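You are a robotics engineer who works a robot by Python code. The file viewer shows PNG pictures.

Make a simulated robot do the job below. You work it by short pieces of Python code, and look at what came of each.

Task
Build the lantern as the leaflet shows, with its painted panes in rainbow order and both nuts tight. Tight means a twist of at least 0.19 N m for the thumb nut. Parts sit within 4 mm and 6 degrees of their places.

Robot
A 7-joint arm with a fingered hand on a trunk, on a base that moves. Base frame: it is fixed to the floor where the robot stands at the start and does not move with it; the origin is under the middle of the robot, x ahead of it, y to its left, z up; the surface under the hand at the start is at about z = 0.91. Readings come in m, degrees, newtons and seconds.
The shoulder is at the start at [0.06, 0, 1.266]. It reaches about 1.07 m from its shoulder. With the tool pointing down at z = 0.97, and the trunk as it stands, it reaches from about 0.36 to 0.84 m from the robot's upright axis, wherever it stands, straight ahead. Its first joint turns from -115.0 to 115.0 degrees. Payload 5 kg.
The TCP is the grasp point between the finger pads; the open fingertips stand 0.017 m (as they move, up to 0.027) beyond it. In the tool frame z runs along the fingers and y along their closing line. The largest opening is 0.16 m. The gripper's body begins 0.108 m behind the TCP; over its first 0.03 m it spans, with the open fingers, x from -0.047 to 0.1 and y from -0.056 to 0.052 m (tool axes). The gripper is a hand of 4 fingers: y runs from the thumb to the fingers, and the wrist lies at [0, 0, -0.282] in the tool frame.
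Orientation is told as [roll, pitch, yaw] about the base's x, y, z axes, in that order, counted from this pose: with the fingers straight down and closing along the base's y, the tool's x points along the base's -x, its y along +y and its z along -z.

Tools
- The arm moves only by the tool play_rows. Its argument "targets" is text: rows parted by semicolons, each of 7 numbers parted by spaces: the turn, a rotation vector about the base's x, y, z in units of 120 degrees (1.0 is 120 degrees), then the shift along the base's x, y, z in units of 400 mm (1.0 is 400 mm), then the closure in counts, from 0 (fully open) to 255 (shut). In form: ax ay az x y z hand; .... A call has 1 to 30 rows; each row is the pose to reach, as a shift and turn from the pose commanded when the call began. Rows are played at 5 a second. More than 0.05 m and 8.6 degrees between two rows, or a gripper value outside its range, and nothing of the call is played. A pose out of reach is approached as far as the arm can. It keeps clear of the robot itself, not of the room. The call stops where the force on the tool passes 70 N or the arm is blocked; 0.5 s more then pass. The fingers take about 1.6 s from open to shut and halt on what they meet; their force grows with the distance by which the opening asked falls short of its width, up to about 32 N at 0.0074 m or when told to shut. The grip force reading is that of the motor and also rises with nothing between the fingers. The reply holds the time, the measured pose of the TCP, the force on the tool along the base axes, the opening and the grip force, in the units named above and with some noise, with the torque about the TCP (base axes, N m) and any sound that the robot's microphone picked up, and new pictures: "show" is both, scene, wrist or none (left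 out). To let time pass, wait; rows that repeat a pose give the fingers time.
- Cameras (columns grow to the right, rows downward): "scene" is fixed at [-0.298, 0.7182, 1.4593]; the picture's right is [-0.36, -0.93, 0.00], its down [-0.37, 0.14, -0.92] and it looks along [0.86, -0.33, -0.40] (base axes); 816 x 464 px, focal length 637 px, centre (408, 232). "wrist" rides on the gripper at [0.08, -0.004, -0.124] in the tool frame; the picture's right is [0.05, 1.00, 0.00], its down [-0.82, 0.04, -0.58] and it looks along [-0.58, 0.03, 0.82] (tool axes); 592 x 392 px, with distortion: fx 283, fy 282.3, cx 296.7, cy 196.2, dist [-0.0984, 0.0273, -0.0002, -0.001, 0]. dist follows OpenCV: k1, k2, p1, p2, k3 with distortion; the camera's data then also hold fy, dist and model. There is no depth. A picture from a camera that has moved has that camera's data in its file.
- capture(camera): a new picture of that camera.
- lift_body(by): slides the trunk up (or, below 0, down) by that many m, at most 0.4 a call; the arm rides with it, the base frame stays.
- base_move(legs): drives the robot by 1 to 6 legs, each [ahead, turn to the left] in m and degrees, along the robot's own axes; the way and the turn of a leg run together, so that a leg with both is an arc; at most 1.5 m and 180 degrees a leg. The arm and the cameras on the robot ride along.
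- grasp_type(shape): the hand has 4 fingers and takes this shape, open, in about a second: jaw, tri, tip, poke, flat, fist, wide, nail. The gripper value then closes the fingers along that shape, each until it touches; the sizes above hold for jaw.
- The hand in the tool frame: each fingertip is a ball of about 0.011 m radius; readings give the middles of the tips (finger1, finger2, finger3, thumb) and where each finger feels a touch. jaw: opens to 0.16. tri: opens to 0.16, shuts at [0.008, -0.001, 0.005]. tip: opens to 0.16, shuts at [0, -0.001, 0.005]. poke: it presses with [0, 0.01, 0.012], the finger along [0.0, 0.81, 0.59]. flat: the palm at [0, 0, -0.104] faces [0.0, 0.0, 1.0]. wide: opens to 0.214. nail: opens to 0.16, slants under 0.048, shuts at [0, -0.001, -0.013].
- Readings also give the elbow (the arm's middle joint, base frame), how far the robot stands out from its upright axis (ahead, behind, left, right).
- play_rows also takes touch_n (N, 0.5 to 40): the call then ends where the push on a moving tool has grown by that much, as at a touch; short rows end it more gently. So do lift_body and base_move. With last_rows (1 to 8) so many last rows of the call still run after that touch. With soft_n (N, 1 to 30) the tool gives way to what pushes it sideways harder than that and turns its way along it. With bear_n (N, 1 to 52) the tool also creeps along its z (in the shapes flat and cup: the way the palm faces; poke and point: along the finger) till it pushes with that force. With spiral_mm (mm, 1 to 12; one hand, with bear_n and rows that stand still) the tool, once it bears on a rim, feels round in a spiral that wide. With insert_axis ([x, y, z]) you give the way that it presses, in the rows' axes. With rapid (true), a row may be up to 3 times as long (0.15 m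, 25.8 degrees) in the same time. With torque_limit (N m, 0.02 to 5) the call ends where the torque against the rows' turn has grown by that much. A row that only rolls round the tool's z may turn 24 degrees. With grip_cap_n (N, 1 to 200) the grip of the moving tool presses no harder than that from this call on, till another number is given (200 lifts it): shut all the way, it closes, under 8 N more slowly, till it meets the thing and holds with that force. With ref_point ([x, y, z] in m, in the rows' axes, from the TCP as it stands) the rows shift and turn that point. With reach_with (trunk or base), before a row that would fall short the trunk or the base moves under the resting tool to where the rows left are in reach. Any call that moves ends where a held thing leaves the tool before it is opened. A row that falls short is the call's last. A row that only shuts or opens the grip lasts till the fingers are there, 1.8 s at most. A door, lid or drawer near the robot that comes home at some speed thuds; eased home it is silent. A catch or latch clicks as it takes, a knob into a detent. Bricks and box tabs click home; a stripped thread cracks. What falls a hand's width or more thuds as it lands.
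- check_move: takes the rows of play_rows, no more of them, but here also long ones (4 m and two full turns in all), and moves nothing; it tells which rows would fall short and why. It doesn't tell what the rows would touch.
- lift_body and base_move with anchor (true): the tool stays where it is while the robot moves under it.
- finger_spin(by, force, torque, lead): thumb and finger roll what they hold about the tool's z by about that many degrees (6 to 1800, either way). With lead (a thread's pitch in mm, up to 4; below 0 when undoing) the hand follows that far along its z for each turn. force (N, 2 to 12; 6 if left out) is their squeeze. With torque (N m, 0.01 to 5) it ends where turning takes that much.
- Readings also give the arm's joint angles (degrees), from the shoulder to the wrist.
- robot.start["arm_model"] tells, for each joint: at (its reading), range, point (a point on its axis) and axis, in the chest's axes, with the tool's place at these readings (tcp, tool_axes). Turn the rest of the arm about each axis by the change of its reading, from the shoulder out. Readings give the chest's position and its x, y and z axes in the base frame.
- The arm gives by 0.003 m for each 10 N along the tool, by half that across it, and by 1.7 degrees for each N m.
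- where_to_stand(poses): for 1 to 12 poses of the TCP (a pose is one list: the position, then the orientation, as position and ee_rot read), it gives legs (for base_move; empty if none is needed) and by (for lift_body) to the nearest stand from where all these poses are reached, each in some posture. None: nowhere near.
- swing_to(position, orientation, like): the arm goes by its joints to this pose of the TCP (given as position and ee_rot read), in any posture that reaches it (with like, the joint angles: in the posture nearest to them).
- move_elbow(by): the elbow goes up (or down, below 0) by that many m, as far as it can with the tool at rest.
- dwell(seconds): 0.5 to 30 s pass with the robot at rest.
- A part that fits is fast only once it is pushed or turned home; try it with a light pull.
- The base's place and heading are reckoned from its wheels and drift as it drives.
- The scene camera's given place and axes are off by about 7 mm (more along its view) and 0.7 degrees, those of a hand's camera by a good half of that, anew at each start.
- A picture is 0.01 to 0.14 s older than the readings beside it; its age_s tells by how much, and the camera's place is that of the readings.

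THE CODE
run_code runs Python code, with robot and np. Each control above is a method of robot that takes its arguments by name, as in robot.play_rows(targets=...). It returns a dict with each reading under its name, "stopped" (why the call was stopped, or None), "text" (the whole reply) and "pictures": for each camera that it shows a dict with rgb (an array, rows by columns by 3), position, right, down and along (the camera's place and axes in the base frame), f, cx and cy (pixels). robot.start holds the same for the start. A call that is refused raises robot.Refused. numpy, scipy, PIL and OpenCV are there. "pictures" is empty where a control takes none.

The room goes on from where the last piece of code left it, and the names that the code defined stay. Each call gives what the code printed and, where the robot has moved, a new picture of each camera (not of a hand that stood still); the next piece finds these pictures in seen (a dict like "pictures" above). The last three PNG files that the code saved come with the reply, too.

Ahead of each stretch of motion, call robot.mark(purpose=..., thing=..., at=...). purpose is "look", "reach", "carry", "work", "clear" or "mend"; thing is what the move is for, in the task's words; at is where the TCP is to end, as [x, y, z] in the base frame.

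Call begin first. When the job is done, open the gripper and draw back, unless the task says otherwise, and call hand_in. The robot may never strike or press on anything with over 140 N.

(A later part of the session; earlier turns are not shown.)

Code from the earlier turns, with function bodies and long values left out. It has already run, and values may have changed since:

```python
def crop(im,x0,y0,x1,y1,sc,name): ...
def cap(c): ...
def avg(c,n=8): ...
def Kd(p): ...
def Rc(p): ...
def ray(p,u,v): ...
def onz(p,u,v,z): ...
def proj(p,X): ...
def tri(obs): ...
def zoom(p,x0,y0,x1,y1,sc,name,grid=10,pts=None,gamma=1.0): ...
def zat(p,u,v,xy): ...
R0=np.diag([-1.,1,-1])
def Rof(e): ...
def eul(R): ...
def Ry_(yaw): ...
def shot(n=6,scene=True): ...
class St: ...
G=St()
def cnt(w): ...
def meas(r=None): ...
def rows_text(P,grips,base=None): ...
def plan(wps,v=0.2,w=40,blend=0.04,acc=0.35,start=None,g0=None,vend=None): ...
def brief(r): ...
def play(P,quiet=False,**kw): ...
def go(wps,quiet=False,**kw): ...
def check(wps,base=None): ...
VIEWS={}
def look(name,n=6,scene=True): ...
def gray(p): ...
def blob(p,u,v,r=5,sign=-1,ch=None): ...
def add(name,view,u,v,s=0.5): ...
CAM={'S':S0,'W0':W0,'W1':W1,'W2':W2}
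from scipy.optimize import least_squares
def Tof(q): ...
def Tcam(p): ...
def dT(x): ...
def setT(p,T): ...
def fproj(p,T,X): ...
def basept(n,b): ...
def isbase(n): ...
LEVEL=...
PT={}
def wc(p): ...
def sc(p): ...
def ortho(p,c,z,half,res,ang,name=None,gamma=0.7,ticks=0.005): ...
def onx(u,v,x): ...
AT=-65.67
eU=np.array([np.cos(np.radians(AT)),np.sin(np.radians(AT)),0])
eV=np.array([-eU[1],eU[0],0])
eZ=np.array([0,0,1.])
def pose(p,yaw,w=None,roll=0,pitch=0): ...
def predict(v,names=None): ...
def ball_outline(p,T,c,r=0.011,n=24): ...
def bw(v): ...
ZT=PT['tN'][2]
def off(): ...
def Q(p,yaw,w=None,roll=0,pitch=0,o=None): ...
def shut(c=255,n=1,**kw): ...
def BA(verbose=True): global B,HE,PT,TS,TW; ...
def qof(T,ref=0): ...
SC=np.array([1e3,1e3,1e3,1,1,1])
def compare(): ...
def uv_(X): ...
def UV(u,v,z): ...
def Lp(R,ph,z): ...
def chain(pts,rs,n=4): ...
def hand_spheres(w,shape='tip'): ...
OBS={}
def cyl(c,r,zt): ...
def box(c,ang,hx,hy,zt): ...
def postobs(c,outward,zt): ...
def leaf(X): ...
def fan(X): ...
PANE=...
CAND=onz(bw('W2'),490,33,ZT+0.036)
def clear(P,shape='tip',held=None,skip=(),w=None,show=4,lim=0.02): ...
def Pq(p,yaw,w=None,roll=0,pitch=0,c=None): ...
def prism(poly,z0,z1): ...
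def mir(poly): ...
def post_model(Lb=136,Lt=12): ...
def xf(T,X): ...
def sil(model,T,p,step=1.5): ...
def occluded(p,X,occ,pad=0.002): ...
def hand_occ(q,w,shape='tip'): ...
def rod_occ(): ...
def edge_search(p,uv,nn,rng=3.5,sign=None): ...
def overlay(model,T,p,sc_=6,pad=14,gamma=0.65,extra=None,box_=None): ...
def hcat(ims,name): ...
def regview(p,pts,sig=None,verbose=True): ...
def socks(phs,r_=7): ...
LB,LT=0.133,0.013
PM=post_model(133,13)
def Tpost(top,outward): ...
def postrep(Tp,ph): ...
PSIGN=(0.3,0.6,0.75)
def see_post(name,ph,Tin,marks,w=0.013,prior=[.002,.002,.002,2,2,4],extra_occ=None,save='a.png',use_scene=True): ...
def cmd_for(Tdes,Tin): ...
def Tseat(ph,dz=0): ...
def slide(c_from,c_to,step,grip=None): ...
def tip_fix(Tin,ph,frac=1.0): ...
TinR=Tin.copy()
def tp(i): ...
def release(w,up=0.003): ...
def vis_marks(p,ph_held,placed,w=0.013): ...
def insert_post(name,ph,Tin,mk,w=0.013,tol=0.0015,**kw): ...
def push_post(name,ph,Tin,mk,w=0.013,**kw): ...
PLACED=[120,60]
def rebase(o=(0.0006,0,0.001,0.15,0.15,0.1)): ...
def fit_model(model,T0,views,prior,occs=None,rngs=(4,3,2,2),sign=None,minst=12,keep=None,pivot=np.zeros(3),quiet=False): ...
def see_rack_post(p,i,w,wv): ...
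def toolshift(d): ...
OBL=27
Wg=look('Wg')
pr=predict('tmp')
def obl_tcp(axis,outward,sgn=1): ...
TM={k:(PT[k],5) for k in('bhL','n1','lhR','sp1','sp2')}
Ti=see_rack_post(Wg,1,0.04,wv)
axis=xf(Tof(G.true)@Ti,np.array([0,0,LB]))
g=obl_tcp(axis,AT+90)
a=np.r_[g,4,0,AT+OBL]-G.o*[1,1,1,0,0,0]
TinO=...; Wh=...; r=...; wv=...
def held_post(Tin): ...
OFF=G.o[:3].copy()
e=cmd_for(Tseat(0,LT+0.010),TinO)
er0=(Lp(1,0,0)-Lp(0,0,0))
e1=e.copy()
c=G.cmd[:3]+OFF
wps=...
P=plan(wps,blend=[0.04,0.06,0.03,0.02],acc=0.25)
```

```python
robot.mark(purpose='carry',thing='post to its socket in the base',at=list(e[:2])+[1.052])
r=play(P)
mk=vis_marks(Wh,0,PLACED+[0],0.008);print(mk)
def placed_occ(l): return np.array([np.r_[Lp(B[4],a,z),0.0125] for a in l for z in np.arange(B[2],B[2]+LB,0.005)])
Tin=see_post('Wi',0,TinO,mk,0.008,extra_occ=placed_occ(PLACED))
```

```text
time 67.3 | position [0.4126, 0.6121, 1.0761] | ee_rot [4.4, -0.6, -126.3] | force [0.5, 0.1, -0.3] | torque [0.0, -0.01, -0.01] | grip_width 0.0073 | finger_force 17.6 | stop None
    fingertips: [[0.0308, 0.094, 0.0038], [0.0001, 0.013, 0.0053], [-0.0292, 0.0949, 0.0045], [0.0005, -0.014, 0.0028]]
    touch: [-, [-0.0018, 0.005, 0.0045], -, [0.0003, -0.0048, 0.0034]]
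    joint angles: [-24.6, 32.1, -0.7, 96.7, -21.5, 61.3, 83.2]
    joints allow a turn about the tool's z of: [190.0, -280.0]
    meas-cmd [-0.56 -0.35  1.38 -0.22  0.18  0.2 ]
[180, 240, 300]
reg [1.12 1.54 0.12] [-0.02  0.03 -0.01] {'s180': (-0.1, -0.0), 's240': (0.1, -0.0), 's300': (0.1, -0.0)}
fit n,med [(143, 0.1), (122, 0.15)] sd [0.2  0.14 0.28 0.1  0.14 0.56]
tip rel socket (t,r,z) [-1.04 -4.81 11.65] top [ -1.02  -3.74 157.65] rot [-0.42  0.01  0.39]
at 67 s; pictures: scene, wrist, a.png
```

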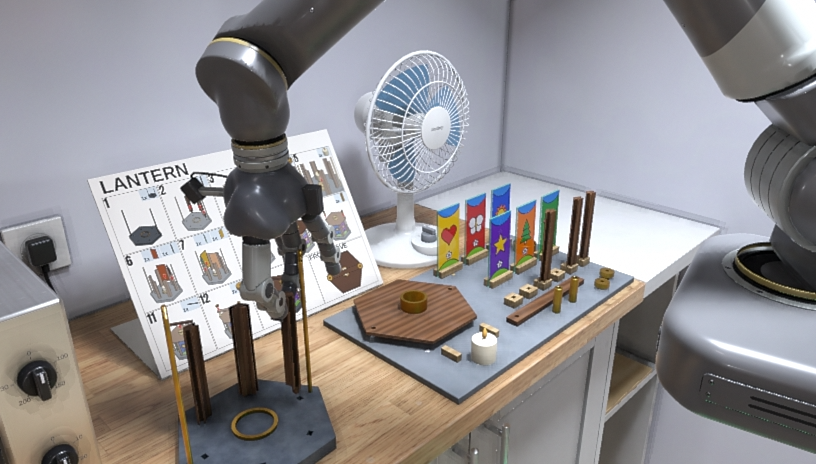

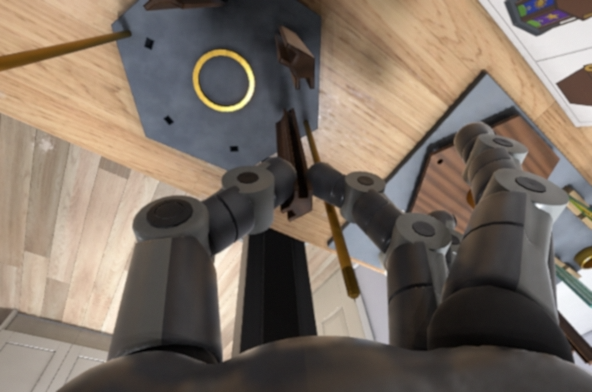

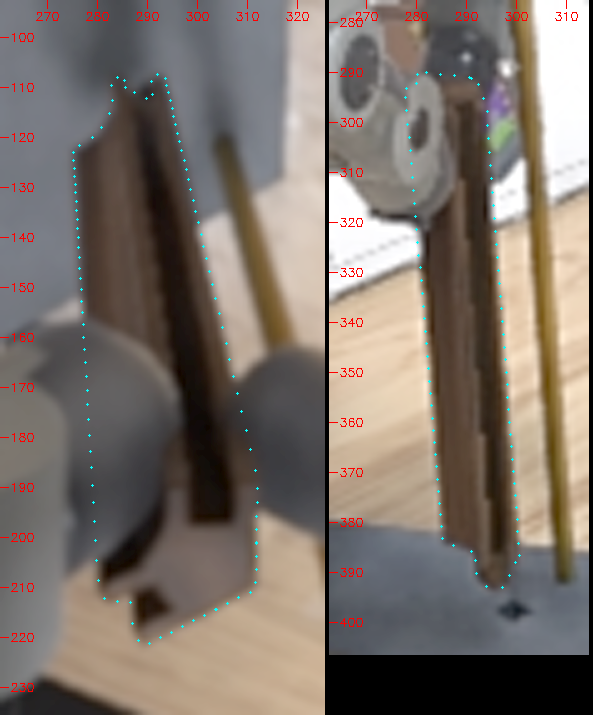

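```python
def insert_post(name,ph,Tin,mk,w=0.013,tol=0.0016,**kw):
    r=go([cmd_for(Tseat(ph,LT+0.0025),Tin)],v=0.05,w=15,quiet=True)
    Tin=see_post(name,ph,Tin,mk,w,**kw)
    d,h=tip_fix(Tin,ph,1)
    if np.linalg.norm(d)>tol or h<0.0012: print('not inserted',d,h);return Tin,False
    return Tin,push_post(name,ph,Tin,mk,w,**kw)
Tin,ok=insert_post('Wj',0,Tin,mk,0.008,extra_occ=placed_occ(PLACED));print(ok)
```

```text
reg [ 1.3  -0.42  0.98] [ 0.    0.03 -0.01] {'s180': (-0.0, 0.0), 's240': (0.1, 0.0), 's300': (-0.1, -0.1)}
fit n,med [(132, 0.13), (122, 0.16)] sd [0.21 0.15 0.3  0.11 0.15 0.57]
tip rel socket (t,r,z) [-0.46  0.19  2.24] top [ -0.56  -0.31 148.24] rot [ 0.19 -0.04 -0.13]
entry force [-0.3, 0.6, 0.7]
seat z 1.0512 now [0.4137, 0.6084, 1.0514] [1.0, 0.1, 4.7] None
reg [1.66 0.98 0.22] [-0.02  0.02  0.  ] {'s180': (-0.0, -0.1), 's240': (0.1, 0.1), 's300': (-0.0, -0.0)}
fit n,med [(130, 0.11), (122, 0.15)] sd [0.22 0.16 0.32 0.12 0.16 0.59]
tip rel socket (t,r,z) [ -0.22  -0.19 -13.03] top [ -0.31  -0.46 132.97] rot [ 0.1  -0.03 -0.33]
[1.83 0.57 3.95 0.02 0.1  0.1 ]
True
at 71 s; pictures: scene, wrist, a.png
```

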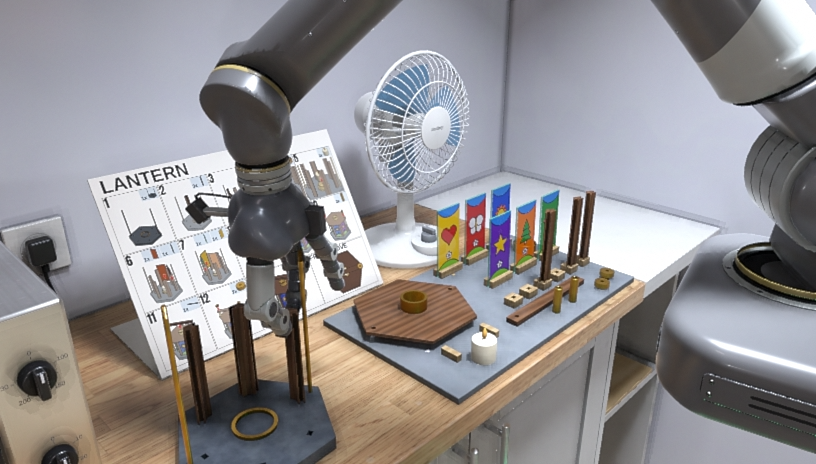

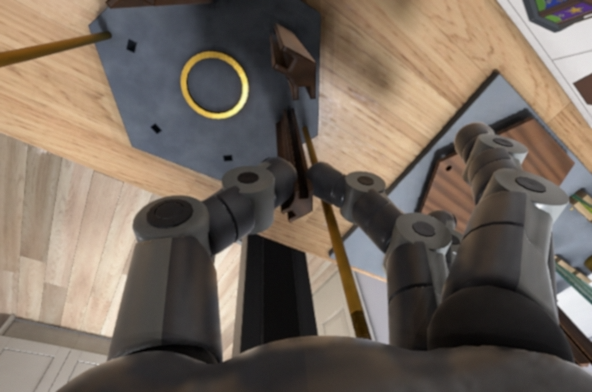

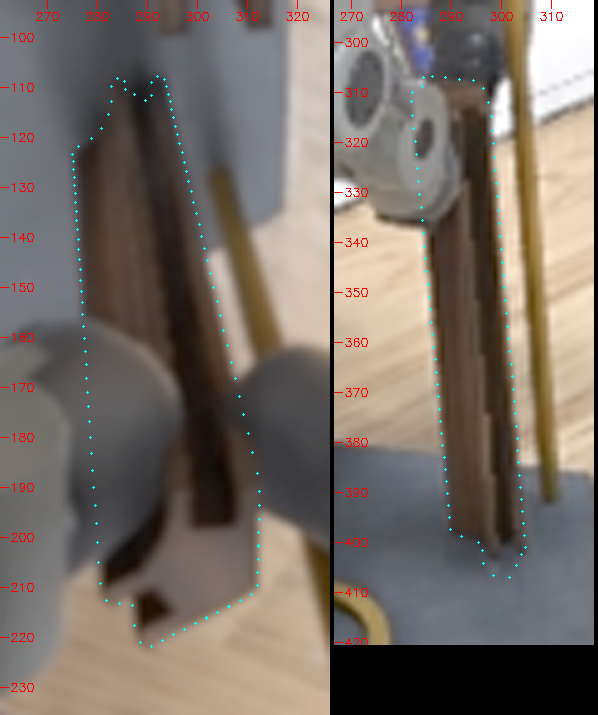

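```python
PLACED=[120,60,0];OBS['p0']=postobs(Lp(B[4],0,0),B[3],B[2]+LB)
# cup from the rim arcs seen so far
CUP=onz(bw('W2'),172.5,157,ZT+0.015);print(CUP,uv_(CUP),[(k,uv_(PANE[k])) for k in('green','blue','orange')])
OFF=np.array([0.0,-0.001,0.0012])
c=G.cmd.copy();a=c+[0,0,0.003,0,0,0]
YC=AT-90
wps=[list(a[:2])+[1.175,0,0,a[5],cnt(0.03)],Pq([CUP[0],CUP[1],1.16]-0.03*eV-0.05*eU,YC,0.06),Pq([CUP[0],CUP[1],1.08],YC,0.06)]
P=plan(wps,blend=[0.025,0.05],start=a,g0=cnt(0.028));clear(P,show=8);check(wps)
```

```text
[0.72032891 0.07495131 0.92943025] [-0.228  0.687  0.929] [('green', array([-0.238,  0.647,  1.046])), ('blue', array([-0.205,  0.737,  1.046])), ('orange', array([-0.161,  0.647,  1.046]))]
clear(23 rows): ['f2-p0 1.5@0', 'f2-rod0 2.8@0', 'thumb-p0 8.2@0', 'f3-rod0 19.1@0']
every row is in reach
fingertips at the last pose, as now bent (base frame): [[0.787, 0.002, 1.077], [0.726, 0.064, 1.076], [0.732, -0.023, 1.076], [0.715, 0.088, 1.078]]
at 71 s; pictures: scene, wrist
```

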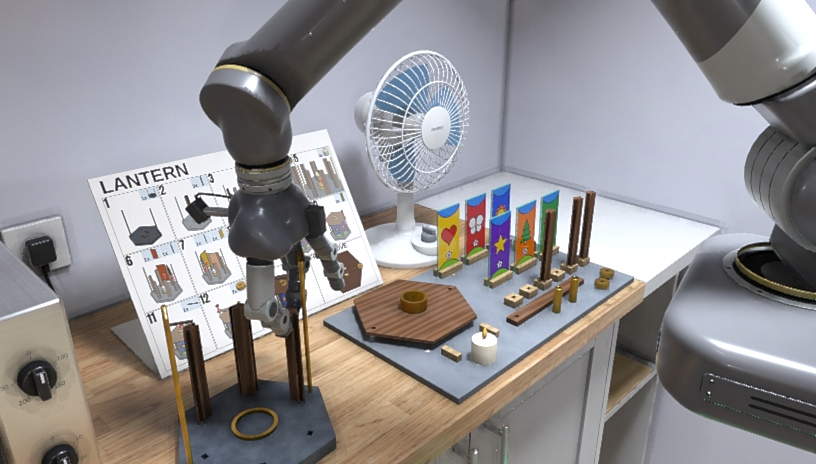

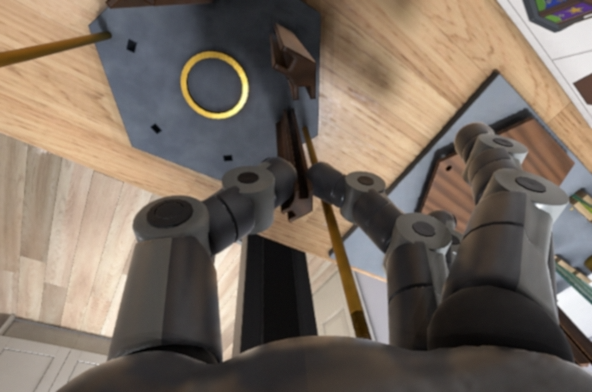

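```python
robot.mark(purpose='clear',thing='post',at=[c[0],c[1],1.17])
r=play([list(a)+[255],list(a)+[cnt(0.028)]],quiet=True)
robot.mark(purpose='reach',thing='candle cup',at=[CUP[0],CUP[1],0.932])
r=play(P)
Wk=look('Wk',12);CAM['tmp']=Wk;pr=predict('tmp');del CAM['tmp']
zoom(Wk,150,0,450,260,5,'a.png',10,gamma=0.7,pts=list(pr.values()));print({k:tuple(v.tolist()) for k,v in pr.items()})
```

```text
time 77.5 | position [0.7198, 0.0777, 1.0815] | ee_rot [0.0, 0.0, -155.6] | force [-0.6, 0.6, -0.1] | torque [-0.03, -0.02, 0.01] | grip_width 0.0597 | finger_force 0.1 | stop None
    fingertips: [[0.0301, 0.124, -0.0151], [0.0007, 0.0398, 0.0057], [-0.03, 0.1236, -0.0151], [-0.0003, -0.0432, 0.0034]]
    joint angles: [27.4, 37.6, -19.9, 88.7, -3.6, 66.1, 32.5]
    joints allow a turn about the tool's z of: [220.0, -230.0]
    meas-cmd [-0.53  1.75  2.7   0.    0.    0.07]
{'lhR': (60.7, 117.0), 'bhL': (114.5, 210.2), 'bhR': (249.1, 216.6), 'n1': (266.4, 241.6), 'n2': (299.6, 235.1), 'puR': (142.4, 199.6), 'puL': (67.1, 195.8), 'reR': (179.1, 73.1), 'reL': (78.2, 70.2), 'yeR': (46.3, 70.4), 'grR': (353.2, 210.2), 'grL': (272.5, 206.8), 'orR': (247.4, 205.2), 'blL': (213.7, 74.9), 'lR': (73.9, 117.0), 'lnR': (60.7, 186.6), 'tR': (323.1, 247.1), 'sp1': (162.4, 247.7), 'sp2': (201.3, 249.9), 'po1': (71.1, 276.7), 'po2': (118.4, 279.6), 'po3': (168.8, 282.7), 'po4': (219.5, 285.7), 'po5': (271.9, 288.2), 'po6': (324.3, 290.1), 'pr1': (65.0, 268.8), 'pr2': (115.2, 272.5), 'pr3': (166.5, 275.8), 'pr4': (219.3, 278.8), 'pr5': (273.0, 281.5), 'pr6': (326.3, 283.3), 'crumb': (121.1, 61.9), 'fy': (96.3, 52.7), 'fr': (185.2, 54.5)}
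at 78 s; pictures: scene, wrist, a.png
```

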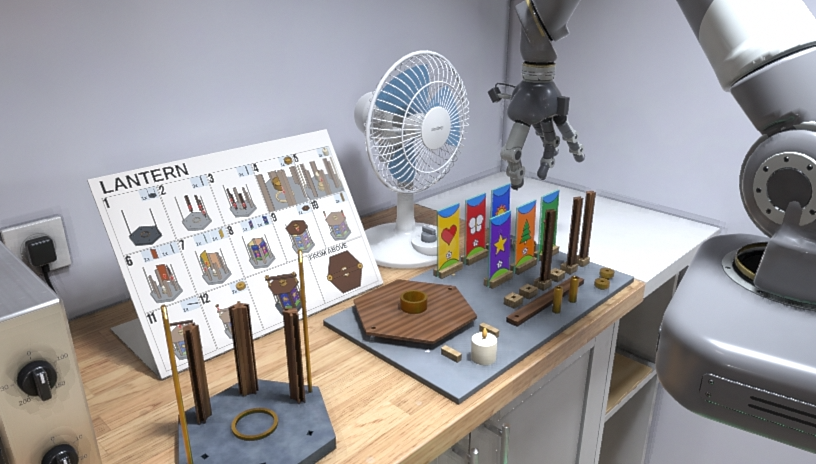

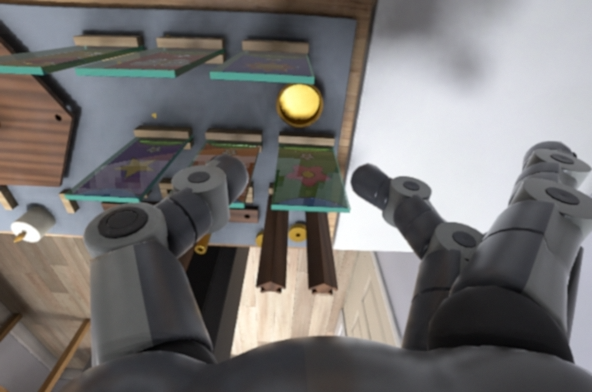

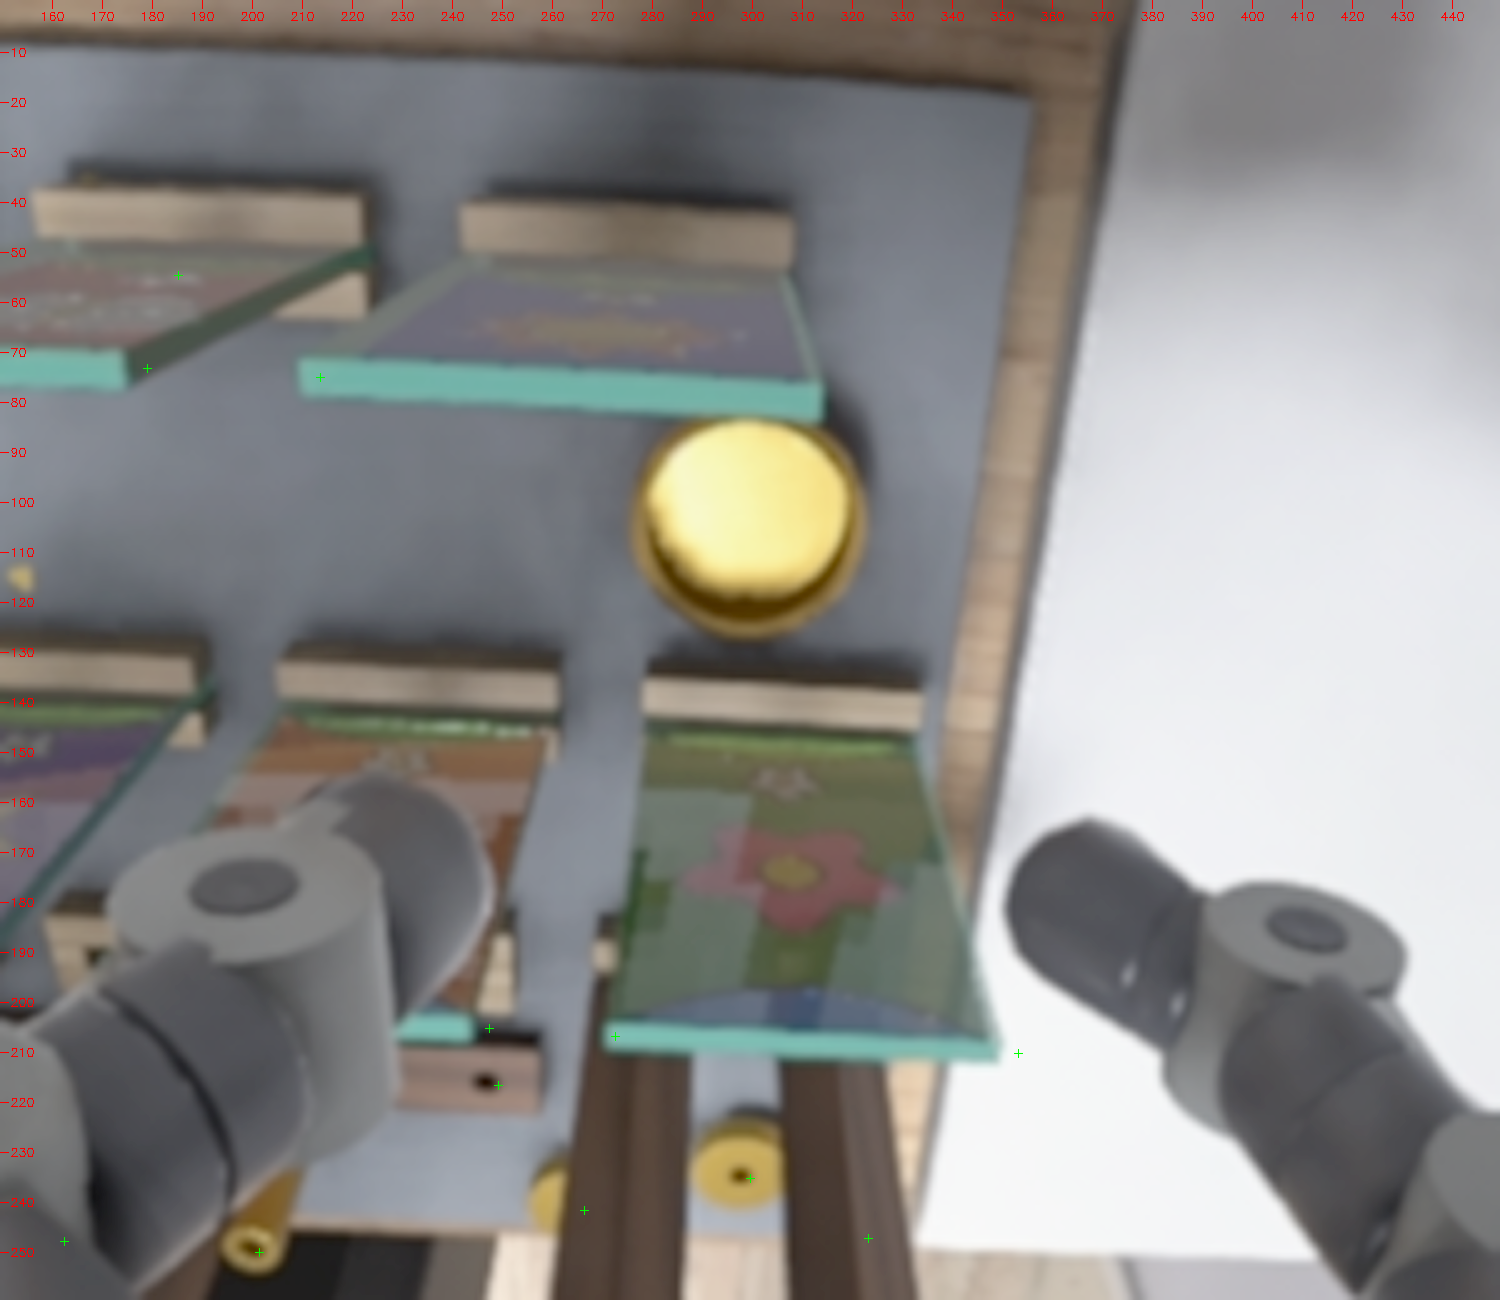

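```python
CAM['Wk']=Wk
for n,uv,r_ in [('bhR',(246.5,216),4),('n2',(297.5,234.5),4),('lhR',(58.5,117),4),('sp2',(199.5,249),3)]: add(n,'Wk',*blob(Wk,*uv,r_),0.3)
for n,uv in {'grR':(349.5,210),'grL':(270.3,206.8),'orR':(244.3,205.2),'blL':(209.3,74.8),'blR':(314,80),'reR':(175,73.2)}.items(): add(n,'Wk',*uv,0.4)
add('blR','S',510,183.2,0.6);LEVEL[0].append('blR')
for v in('We','Wg'):
    CAM[v]=VIEWS[v]
    for n,uv in VIEWS[v]['obs'].items():
        if n!='sp1' or v=='Wg': add(n,v,*uv,0.35)
for v in('Wa','Wi'):
    CAM[v]=VIEWS[v]
    for n,uv in VIEWS[v]['obs'].items(): add(n,v,*uv,0.2)
BA();compare()
wk=bw('Wk')
# rim points: (view,u,v) on the outer rim
rim=[(wk,275.6,104),(wk,323,104.5),(wk,299.5,127),(wk,283,120.5),(wk,316,121),(wk,282.5,87.5),(bw('W2'),155.2,160),(bw('W2'),163,171.2),(bw('W2'),171,143.2),(bw('W2'),180,147),(bw('W3'),375,235.3),(bw('W3'),385.5,229.7)]
def res(x): return [np.hypot(*(onz(p,u,v,x[2])[:2]-x[:2]))-x[3] for p,u,v in rim]
s=least_squares(res,[0.72,0.075,0.93,0.023]);print(s.x.round(4),(s.fun*1e3).round(1));CUP=s.x[:3].copy()
print('floor',onz(wk,299.3,101,ZT+0.002).round(4),uv_(CUP))
for k in('grL','grR','blL','blR','orR'): print(k,((PT[k]-CUP)@np.c_[eU,eV,eZ]*1e3).round(1))
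print('rail',((onz(wk,306,136,ZT+0.012)-CUP)@np.c_[eU,eV,eZ]*1e3).round(1),'tray edge',((onz(wk,342,104,ZT)-CUP)@np.c_[eU,eV,eZ]*1e3).round(1),PT['tN'])
```

```text
cost 51.0 518
he [ 0.0851 -0.0063 -0.13  ] [0.36 0.26 0.01] sd [0.5 0.4 0.3] [0.06 0.07 0.08]
base [  0.3772   0.6637   0.9248 -62.4703   0.0709   0.1037   0.0888   1.1323] [0.0005 0.0006 0.0007 0.0923 0.0001 0.0004 0.0003 0.0008]
W1 read [-0.08 -0.2  -0.19  0.03 -0.02 -0.07] cam [ 0.22 -0.14  0.2   0.01  0.02 -0.05] cmd 
W2 read [-0.61 -1.1   0.41 -0.02 -0.01  0.01] cam [-1.11 -0.08 -0.16  0.05 -0.04  0.03] cmd [-2.21 -0.6  -1.69 -0.02 -0.11 -0.09]
W3 read [ 0.79 -0.39  0.29  0.03 -0.02  0.03] cam [-1.23  0.07 -0.11 -0.08 -0.12 -0.09] cmd [ 0.61  0.67 -0.51 -0.17  0.08 -0.24]
W4 read [-0.47 -0.47 -0.16 -0.12  0.    0.02] cam [-0.58  0.69 -0.15  0.09 -0.08 -0.04] cmd [ 0.49  0.37 -1.66  0.08 -0.2  -0.02]
W6 read [ 0.29  0.5  -0.6  -0.03 -0.01 -0.03] cam [ 0.92  0.48 -0.43  0.18 -0.11 -0.12] cmd [-0.65 -0.34 -0.3  -0.13 -0.01  0.12]
Wk read [-0.03  0.54 -0.26 -0.04  0.05  0.01] cam [ 1.04  0.53  0.39  0.15  0.04 -0.16] cmd [ 0.5  -1.21 -2.96 -0.04  0.05 -0.06]
We read [ 0.27  0.58  0.88 -0.02  0.    0.05] cam [-0.39  0.6  -0.77  0.07 -0.2  -0.13] cmd [ 0.1   2.79 -1.52 -0.02 -0.4  -0.12]
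Wg read [-0.1   0.89 -0.43  0.05  0.02 -0.03] cam [-0.22  1.12 -0.15  0.15 -0.05 -0.12] cmd [ 0.38  0.67 -1.13  0.05 -0.18 -0.2 ]
Wa read [ 0.2  -0.56  0.03  0.   -0.01  0.03] cam [-0.18 -0.19 -0.3   0.13 -0.07 -0.09] cmd [-0.14  1.25 -2.04  0.08 -0.08 -0.29]
Wi read [-0.32  0.09 -0.25 -0.   -0.01 -0.03] cam [-0.32  1.16  0.46  0.1  -0.02 -0.04] cmd [ 0.25  0.44 -1.63  0.22 -0.2  -0.23]
[0.7222 0.0765 0.9337 0.0237] [-0.3 -0.4 -0.4 -0.4  0.2 -0.5 -1.8  0.1  0.6  0.8  1.4  0.7]
floor [0.721  0.0758 0.9164] [-0.228  0.69   0.934]
grL [-20.2 -42.2 112.6]
grR [ 38.7 -42.2 112.6]
blL [-54.6  48.3 112.6]
blR [  4.1  48.2 112.6]
orR [-39.  -41.9 112.6]
rail [  9.4 -35.8  -7.3] tray edge [ 45.4  -2.4 -19.3] [0.34367676 0.40153972 0.91472086]
at 78 s; pictures: none, as the robot has not moved
```

```python
ims=[]
for v,bx in(('Wa',(125,130,305,300)),('W6',(85,140,245,300))):
    p=VIEWS[v];sv=sc(p['S']);T=Tof(p['true'])
    t=np.linspace(0,2*np.pi,36,endpoint=False)
    ring=np.c_[0.047*np.cos(t),0.047*np.sin(t),np.full(36,-0.113)]
    ims.append(zoom(sv,*bx,5,None,20,gamma=0.55,pts=fproj(sv,TS,xf(T,ring))))
hcat(ims,'a.png')
```

```text
at 78 s; pictures: a.png
```

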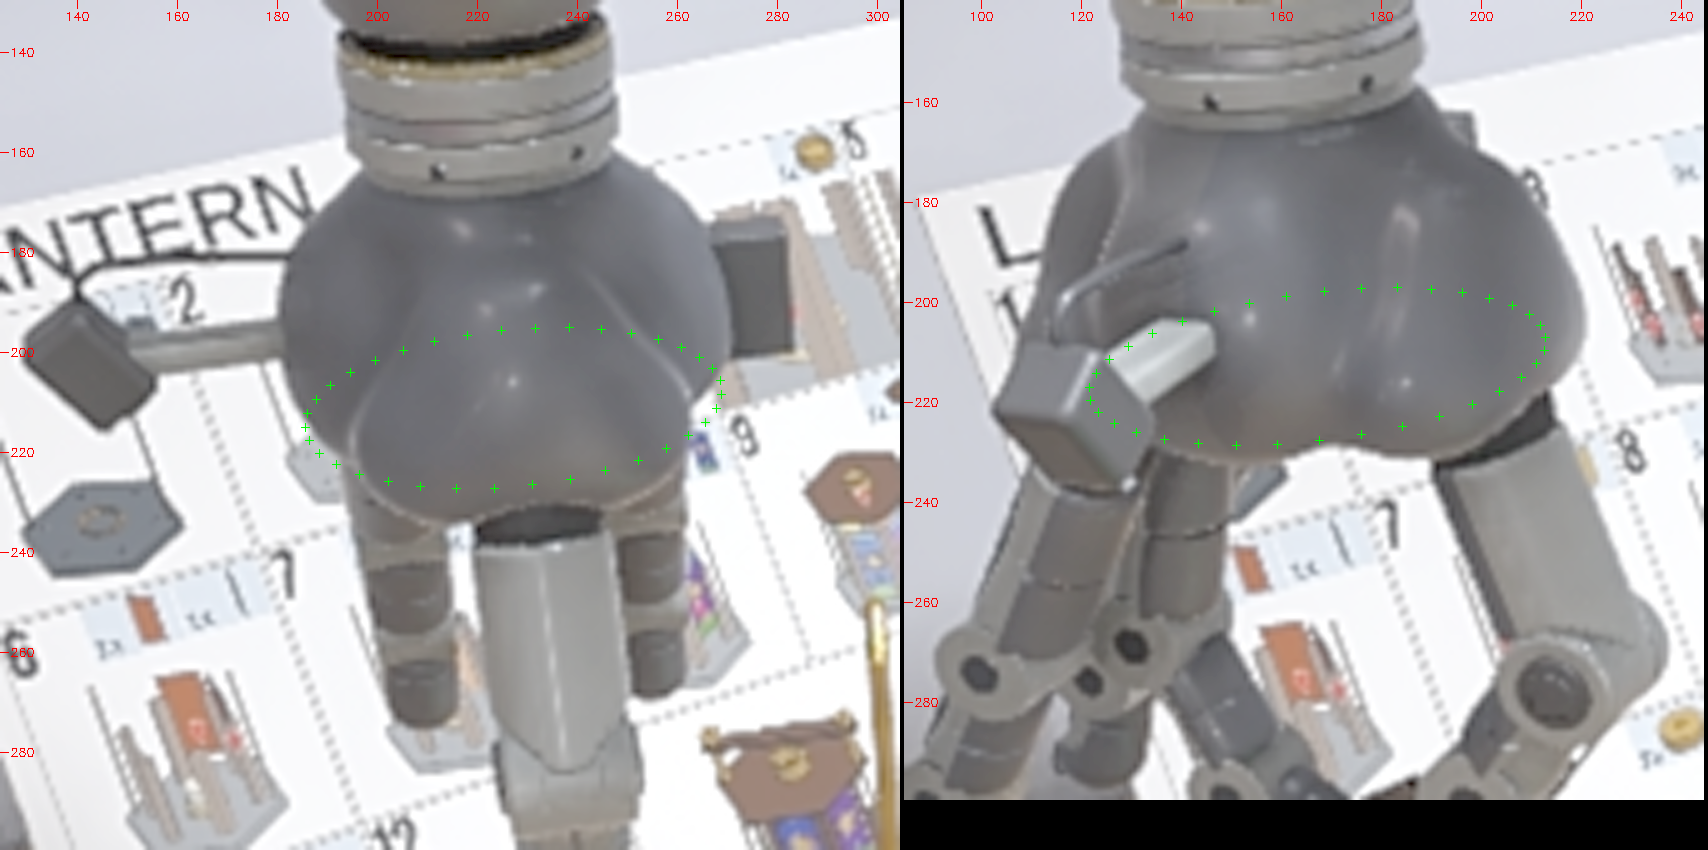

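```python
G.true=qof(TW['Wk']@np.linalg.inv(HE),YC);G.o=G.true-G.cmd;print((G.o*SC).round(2))
for k,(a_,b_) in {'green':('grL','grR'),'blue':('blL','blR')}.items(): PANE[k]=(PT[a_]+PT[b_])/2;OBS[k]=box(PANE[k],AT,0.0296,0.002,PANE[k][2])
PANE.update({'violet':(PT['puL']+PT['puR'])/2,'red':(PT['reL']+PT['reR'])/2,'yellow':(PT['yeL']+PT['yeR'])/2,'orange':PT['orR']-0.0295*eU})
ZT=PT['tN'][2];ZP=PT['pr3'][2]
CUPC=np.array([0.7218,0.0762,ZT])
YC2=YC+8
# lean: wrist towards the back (tool +x)
for pt in(2.3,-2.3): print(pt,(Rof([1.7,pt,YC2])@np.array([0,0,-0.111]))@np.c_[eU,eV,eZ])
qg=np.r_[CUPC[:2]-0.0005*eU[:2],0.9345,1.7,-2.3,YC2]
OFF=G.o[:3].copy();OFF[2]=0.002
a=qg-np.r_[OFF,0,0,0]
clear([list(a+[0,0,0.02,0,0,0])+[cnt(0.062)]],show=6);clear([list(a)+[cnt(0.062)]],show=8)
```

```text
[-0.5   1.21  2.96  0.04 -0.05  0.06]
2.3 [-0.00264121 -0.00486763  0.11086176]
-2.3 [-0.0038806   0.00395104  0.11086176]
clear(1 rows): ['f3-green 8.5@0', 'body-blue 12.0@0', 'body-green 14.8@0', 'f1-blue 15.1@0', 'thumb-orange 16.4@0', 'body-orange 18.7@0']
clear(1 rows): ['body-blue -3.6@0', 'body-green -1.3@0', 'thumb-counter 2.5@0', 'f2-counter 4.0@0', 'f3-green 5.5@0', 'body-orange 7.2@0', 'f1-blue 8.6@0', 'f1-counter 12.8@0']
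at 78 s; pictures: none, as the robot has not moved
```

```python
YC2=YC+5
qg=np.r_[CUPC[:2]-0.0005*eU[:2],0.935,0,-1.8,YC2]
a=qg-np.r_[OFF,0,0,0]
r=go([list(a+[0,0,0.06,0,0,0])+[cnt(0.062)],list(a+[0,0,0.02,0,0,0])+[cnt(0.062)]],v=0.1)
Wl=look('Wl',8);CAM['tmp']=Wl;pr=predict('tmp');del CAM['tmp']
t=np.linspace(0,2*np.pi,24,endpoint=False);ring=CUPC+np.c_[0.0233*np.cos(t),0.0233*np.sin(t),np.full(24,0.017)]
zoom(Wl,120,20,460,340,3.5,'a.png',20,gamma=0.7,pts=list(pr.values())+list(fproj(Wl,Tof(Wl['tcp'])@HE,ring)))
```

```text
time 79.6 | position [0.723, 0.0751, 0.9549] | ee_rot [0.1, -1.7, -150.8] | force [-0.2, -0.6, 0.2] | torque [-0.01, 0.01, 0.01] | grip_width 0.061 | finger_force 0.0 | stop None
    fingertips: [[0.0301, 0.124, -0.0151], [0.0001, 0.0416, 0.0064], [-0.03, 0.1236, -0.0151], [-0.0003, -0.0432, 0.0034]]
    joint angles: [29.6, 49.5, -16.6, 88.3, 2.1, 53.5, 30.8]
    joints allow a turn about the tool's z of: [210.0, -240.0]
    meas-cmd [ 0.91 -0.35  1.9   0.1   0.1  -0.13]
at 80 s; pictures: scene, wrist, a.png
```

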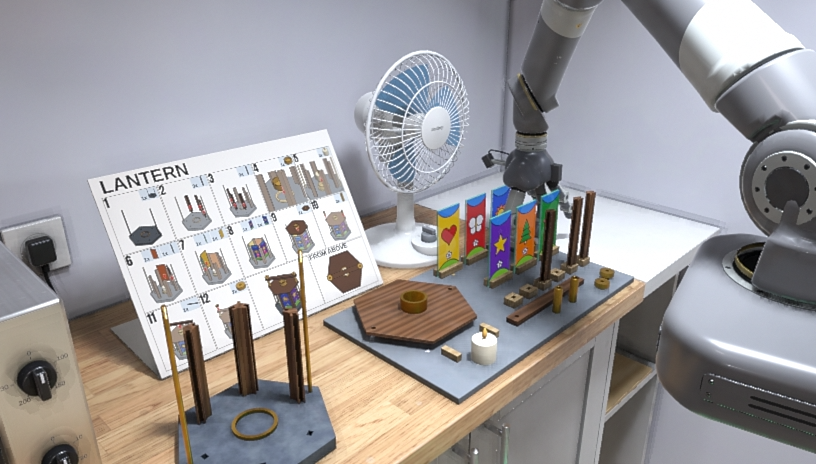

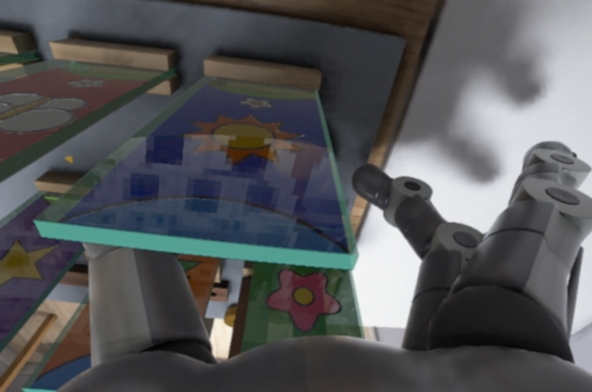

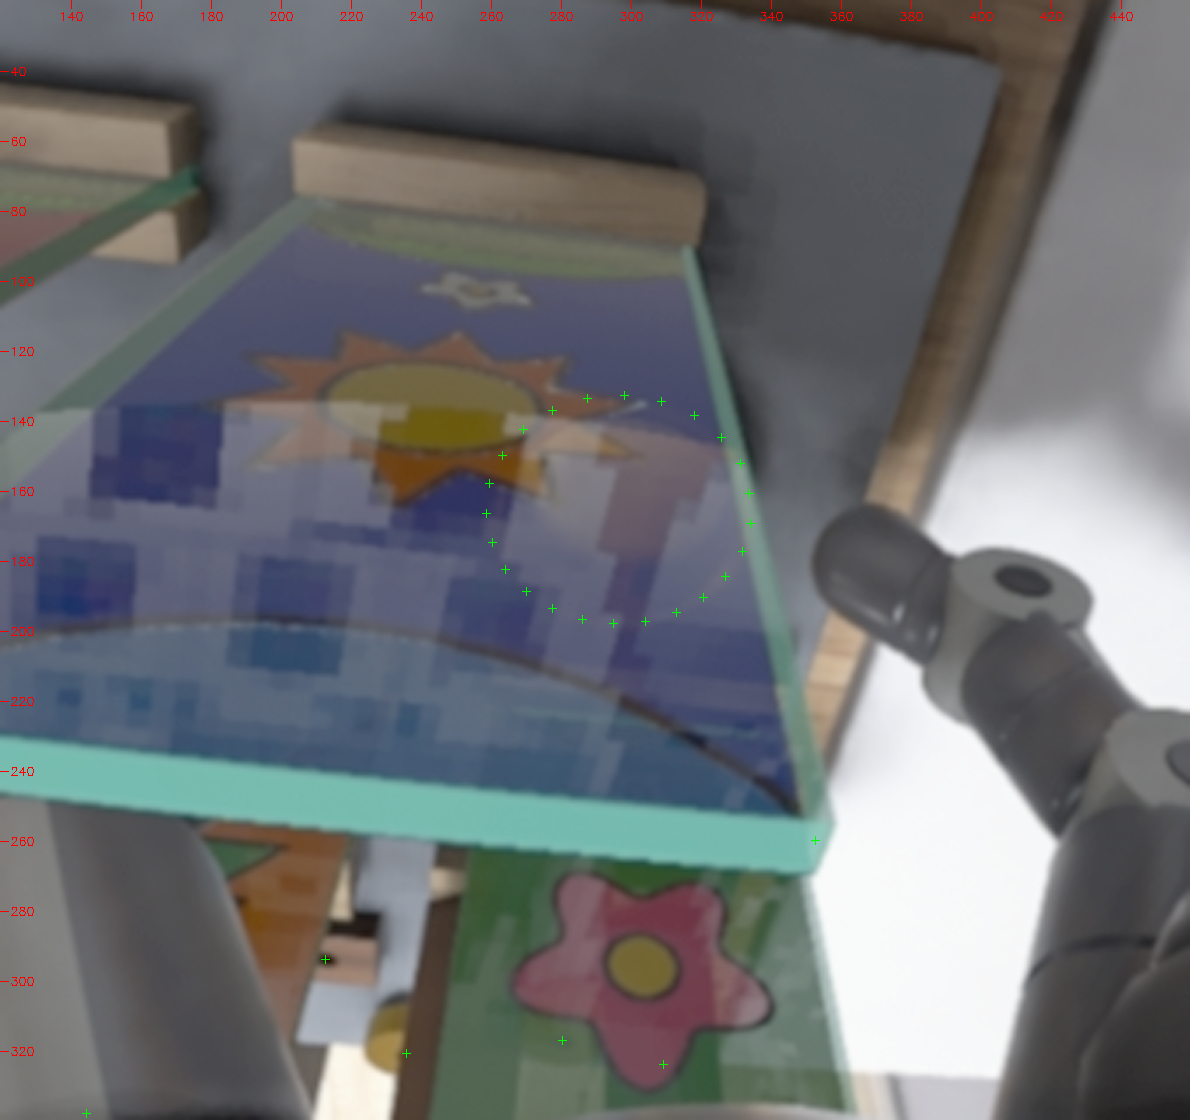

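```python
a=G.cmd+[-0.001,0.0011,-0.006,0,0,0];b=a-[0,0,0.014,0,0,0]
r=play([list(a)+[G.grip]]+slide(a,b,0.0025),touch_n=2.5)
Wm=look('Wm',6)
zoom(Wm['S'],440,120,620,290,5,'a.png',20,gamma=0.7)
```

```text
time 81.3 | position [0.7224, 0.0756, 0.9408] | ee_rot [0.1, -1.7, -150.8] | force [-0.5, 0.0, 0.1] | torque [-0.01, -0.01, -0.01] | grip_width 0.0614 | finger_force 0.0 | stop stopped in row 6: the force on the tool changed by as much as was asked; the commanded pose now lies on the row's line, as far along as the tool got
    fingertips: [[0.0301, 0.124, -0.0151], [0.0001, 0.0416, 0.0064], [-0.03, 0.1236, -0.0151], [-0.0003, -0.0432, 0.0034]]
    touch: [-, [0.0058, 0.0408, 0.0181], -, -]
    joint angles: [29.6, 50.7, -16.3, 88.4, 2.9, 52.0, 31.2]
    joints allow a turn about the tool's z of: [200.0, -240.0]
    stopped in row 6: the force on the tool changed by as much as was asked; the commanded pose now lies on the row's line, as far along as the tool got
    meas-cmd [0. 0. 0. 0. 0. 0.]
at 81 s; pictures: scene, wrist, a.png
```

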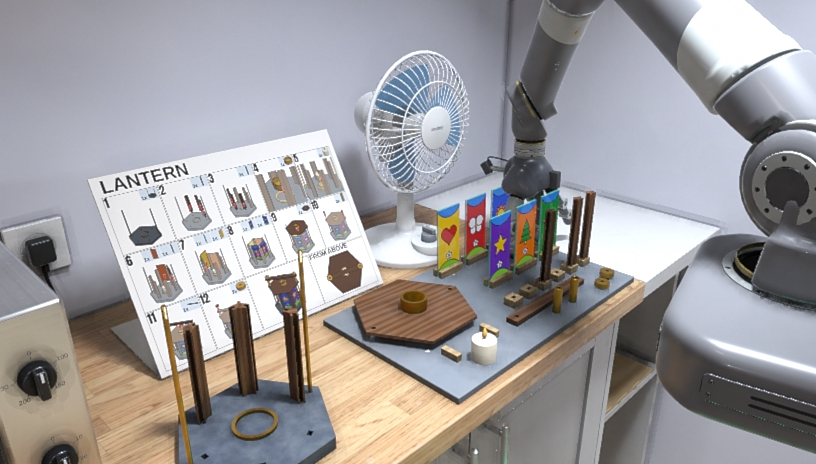

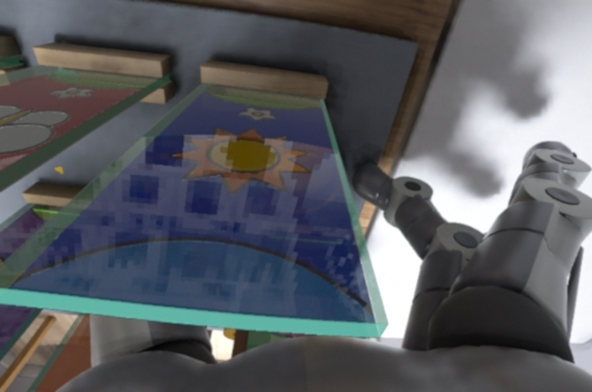

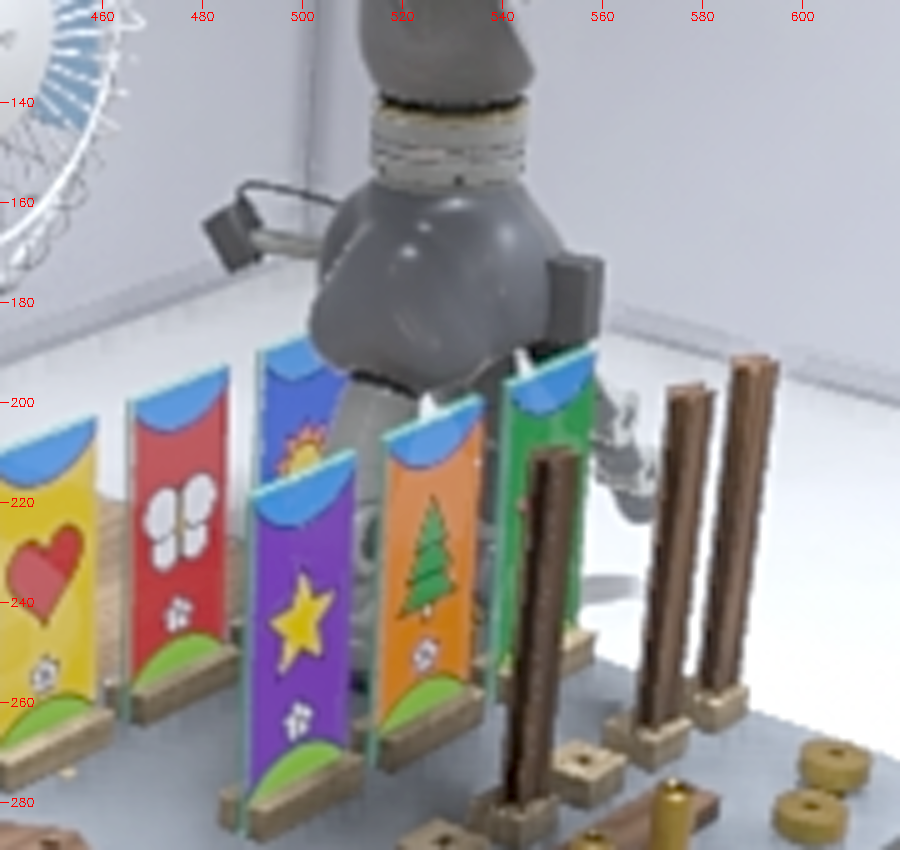

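```python
a=G.cmd+[0,0,0.001,0,0,0]
r=play([list(a)+[cnt(0.056)],list(a)+[255]],grip_cap_n=10)
```

```text
time 82.8 | position [0.723, 0.0763, 0.942] | ee_rot [0.1, -1.7, -150.8] | force [-0.5, 0.9, -0.2] | torque [0.0, 0.0, -0.02] | grip_width 0.0419 | finger_force 10.3 | stop None
    fingertips: [[0.03, 0.109, -0.0026], [-0.0005, 0.0293, 0.0064], [-0.0306, 0.1088, -0.0035], [0.0003, -0.0352, 0.004]]
    touch: [-, [0.0006, 0.0202, 0.006], -, [-0.0019, -0.0253, 0.0042]]
    joint angles: [29.6, 50.6, -16.3, 88.3, 2.9, 52.1, 31.1]
    joints allow a turn about the tool's z of: [200.0, -240.0]
    meas-cmd [0.6 0.7 0.2 0.  0.  0. ]
at 83 s; pictures: scene, wrist
```

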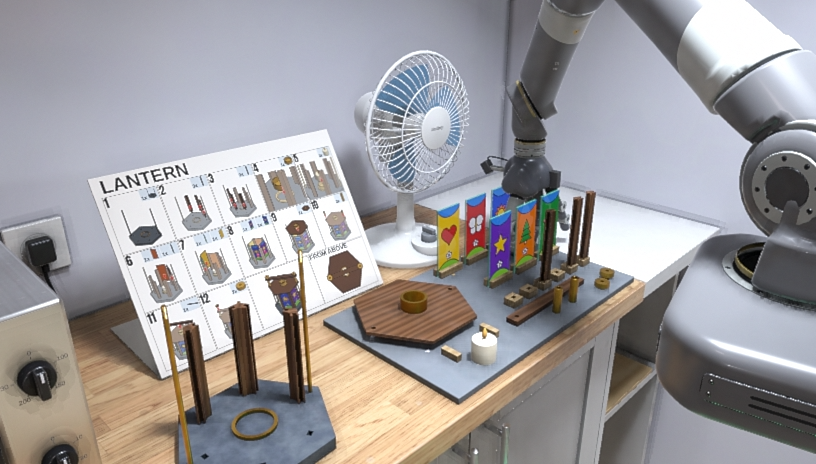

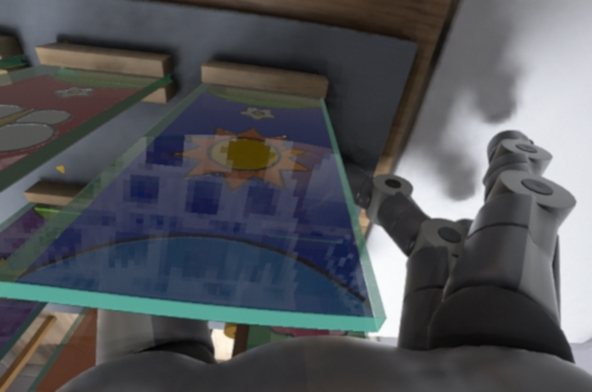

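```python
HEZ=-0.136;B[2]+=0.006;B[7]+=0.006
for k in PT: PT[k]=PT[k]+[0,0,0.006]
BA()
ZT=PT['tN'][2];ZP=PT['pr3'][2];ZC=ZT-0.008
for T_ in(TinR,TinO): T_[2,3]-=0.006
PANE.update({'green':(PT['grL']+PT['grR'])/2,'blue':(PT['blL']+PT['blR'])/2,'violet':(PT['puL']+PT['puR'])/2,'red':(PT['reL']+PT['reR'])/2,'yellow':(PT['yeL']+PT['yeR'])/2,'orange':PT['orR']-0.0295*eU})
RACK=[3,5,6];LEFT=list(PANE);LOOSE=['lid','sp1','sp2','candle']
def rebuild():
    for k in list(OBS):
        if k not in('oven','leaflet','fan','counter'): del OBS[k]
    for ph in(0,180): OBS['rod%d'%ph]=cyl(Lp(B[6],ph,0),0.003,B[7])
    for i in RACK: OBS['tp%d'%i]=postobs(tp(i),AT+90,ZP)
    for a in PLACED: OBS['p%d'%a]=postobs(Lp(B[4],a,0),B[3]+a,B[2]+LB)
    for k in LEFT: OBS[k]=box(PANE[k],AT,0.0296,0.002,PANE[k][2])
    if 'lid' in LOOSE:
        L_=(PT['lhL']+PT['lhR'])/2;OBS['lid']=cyl(L_,0.1,L_[2]);OBS['chim']=cyl(L_,0.0225,L_[2]+0.023)
    for k in('sp1','sp2'):
        if k in LOOSE: OBS[k]=cyl(PT[k],0.0065,PT[k][2])
    if 'candle' in LOOSE: OBS['candle']=cyl(CAND,0.0195,ZT+0.056)
OBS['oven']=box(UV(0.87,0.80,0),AT,0.25,0.185,1.175)
rebuild()
CUPH=[np.r_[0.015*np.cos(t),-0.0026+0.015*np.sin(t),0.0125,0.0085] for t in np.linspace(0,6.28,12)]
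OFF=np.zeros(3)
for ph in(212,214,216,218):
    yw=B[3]+ph-90;cen=Lp(0,0,B[2]+0.021)-Rof([0,0,yw])@np.array([0,-0.0026,0])
    print(ph,end=' ');clear([list(cen)+[0,0,yw,0]],w=0.056,show=6)
```

```text
cost 52.0 518
he [ 0.0852 -0.0062 -0.136 ] [0.36 0.26 0.01] sd [0.5 0.4 0.3] [0.06 0.07 0.08]
base [  0.3771   0.6639   0.9307 -62.4666   0.0709   0.1037   0.0889   1.1383] [0.0006 0.0006 0.0007 0.0922 0.0001 0.0004 0.0003 0.0008]
212 clear(1 rows): ['f3-rod180 1.6@0', 'thumb-p60 2.2@0', 'thumb-p0 6.0@0', 'f2-counter 14.1@0', 'body-p60 14.8@0', 'thumb-counter 15.1@0']
214 clear(1 rows): ['thumb-p60 0.1@0', 'f3-rod180 4.3@0', 'thumb-p0 8.0@0', 'f2-counter 14.1@0', 'body-p60 14.3@0', 'thumb-counter 15.1@0']
216 clear(1 rows): ['thumb-p60 -2.1@0', 'f3-rod180 6.5@0', 'thumb-p0 9.9@0', 'body-p60 13.9@0', 'f2-counter 14.1@0', 'thumb-counter 15.1@0']
218 clear(1 rows): ['thumb-p60 -4.3@0', 'f3-rod180 8.7@0', 'thumb-p0 11.9@0', 'body-p60 13.5@0', 'f2-counter 14.1@0', 'thumb-counter 15.1@0']
at 83 s; pictures: none, as the robot has not moved
```

```python
YL=B[3]+214-90
cen=Lp(0,0,B[2]+0.021)-Rof([0,0,YL])@np.array([0,-0.0026,0])
c=G.cmd.copy();OFF=np.zeros(3)
wps=[list(c+[0,0,0.175,0,0,0]),Pq(UV(-0.05,0.58,1.13),-110),Pq(UV(0.33,0.56,1.19),YL-25),Pq([cen[0],cen[1],1.185],YL),Pq([cen[0],cen[1],1.10],YL)]
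P=plan(wps,blend=[0.025,0.1,0.05,0.02],acc=0.25,w=42);clear(P,held=CUPH,w=0.044,show=8);check(wps)
```

```text
clear(36 rows): ['body-blue 0.6@0', 'body-green 2.3@0', 'f3-green 4.0@0', 'held-counter 4.7@0', 'f3-rod180 6.7@35', 'f2-counter 9.2@0', 'thumb-counter 10.1@0', 'body-orange 12.5@0']
every row is in reach
fingertips at the last pose, as now bent (base frame): [[0.264, 0.691, 1.103], [0.348, 0.679, 1.094], [0.292, 0.744, 1.103], [0.405, 0.649, 1.096]]
at 83 s; pictures: scene, wrist
```

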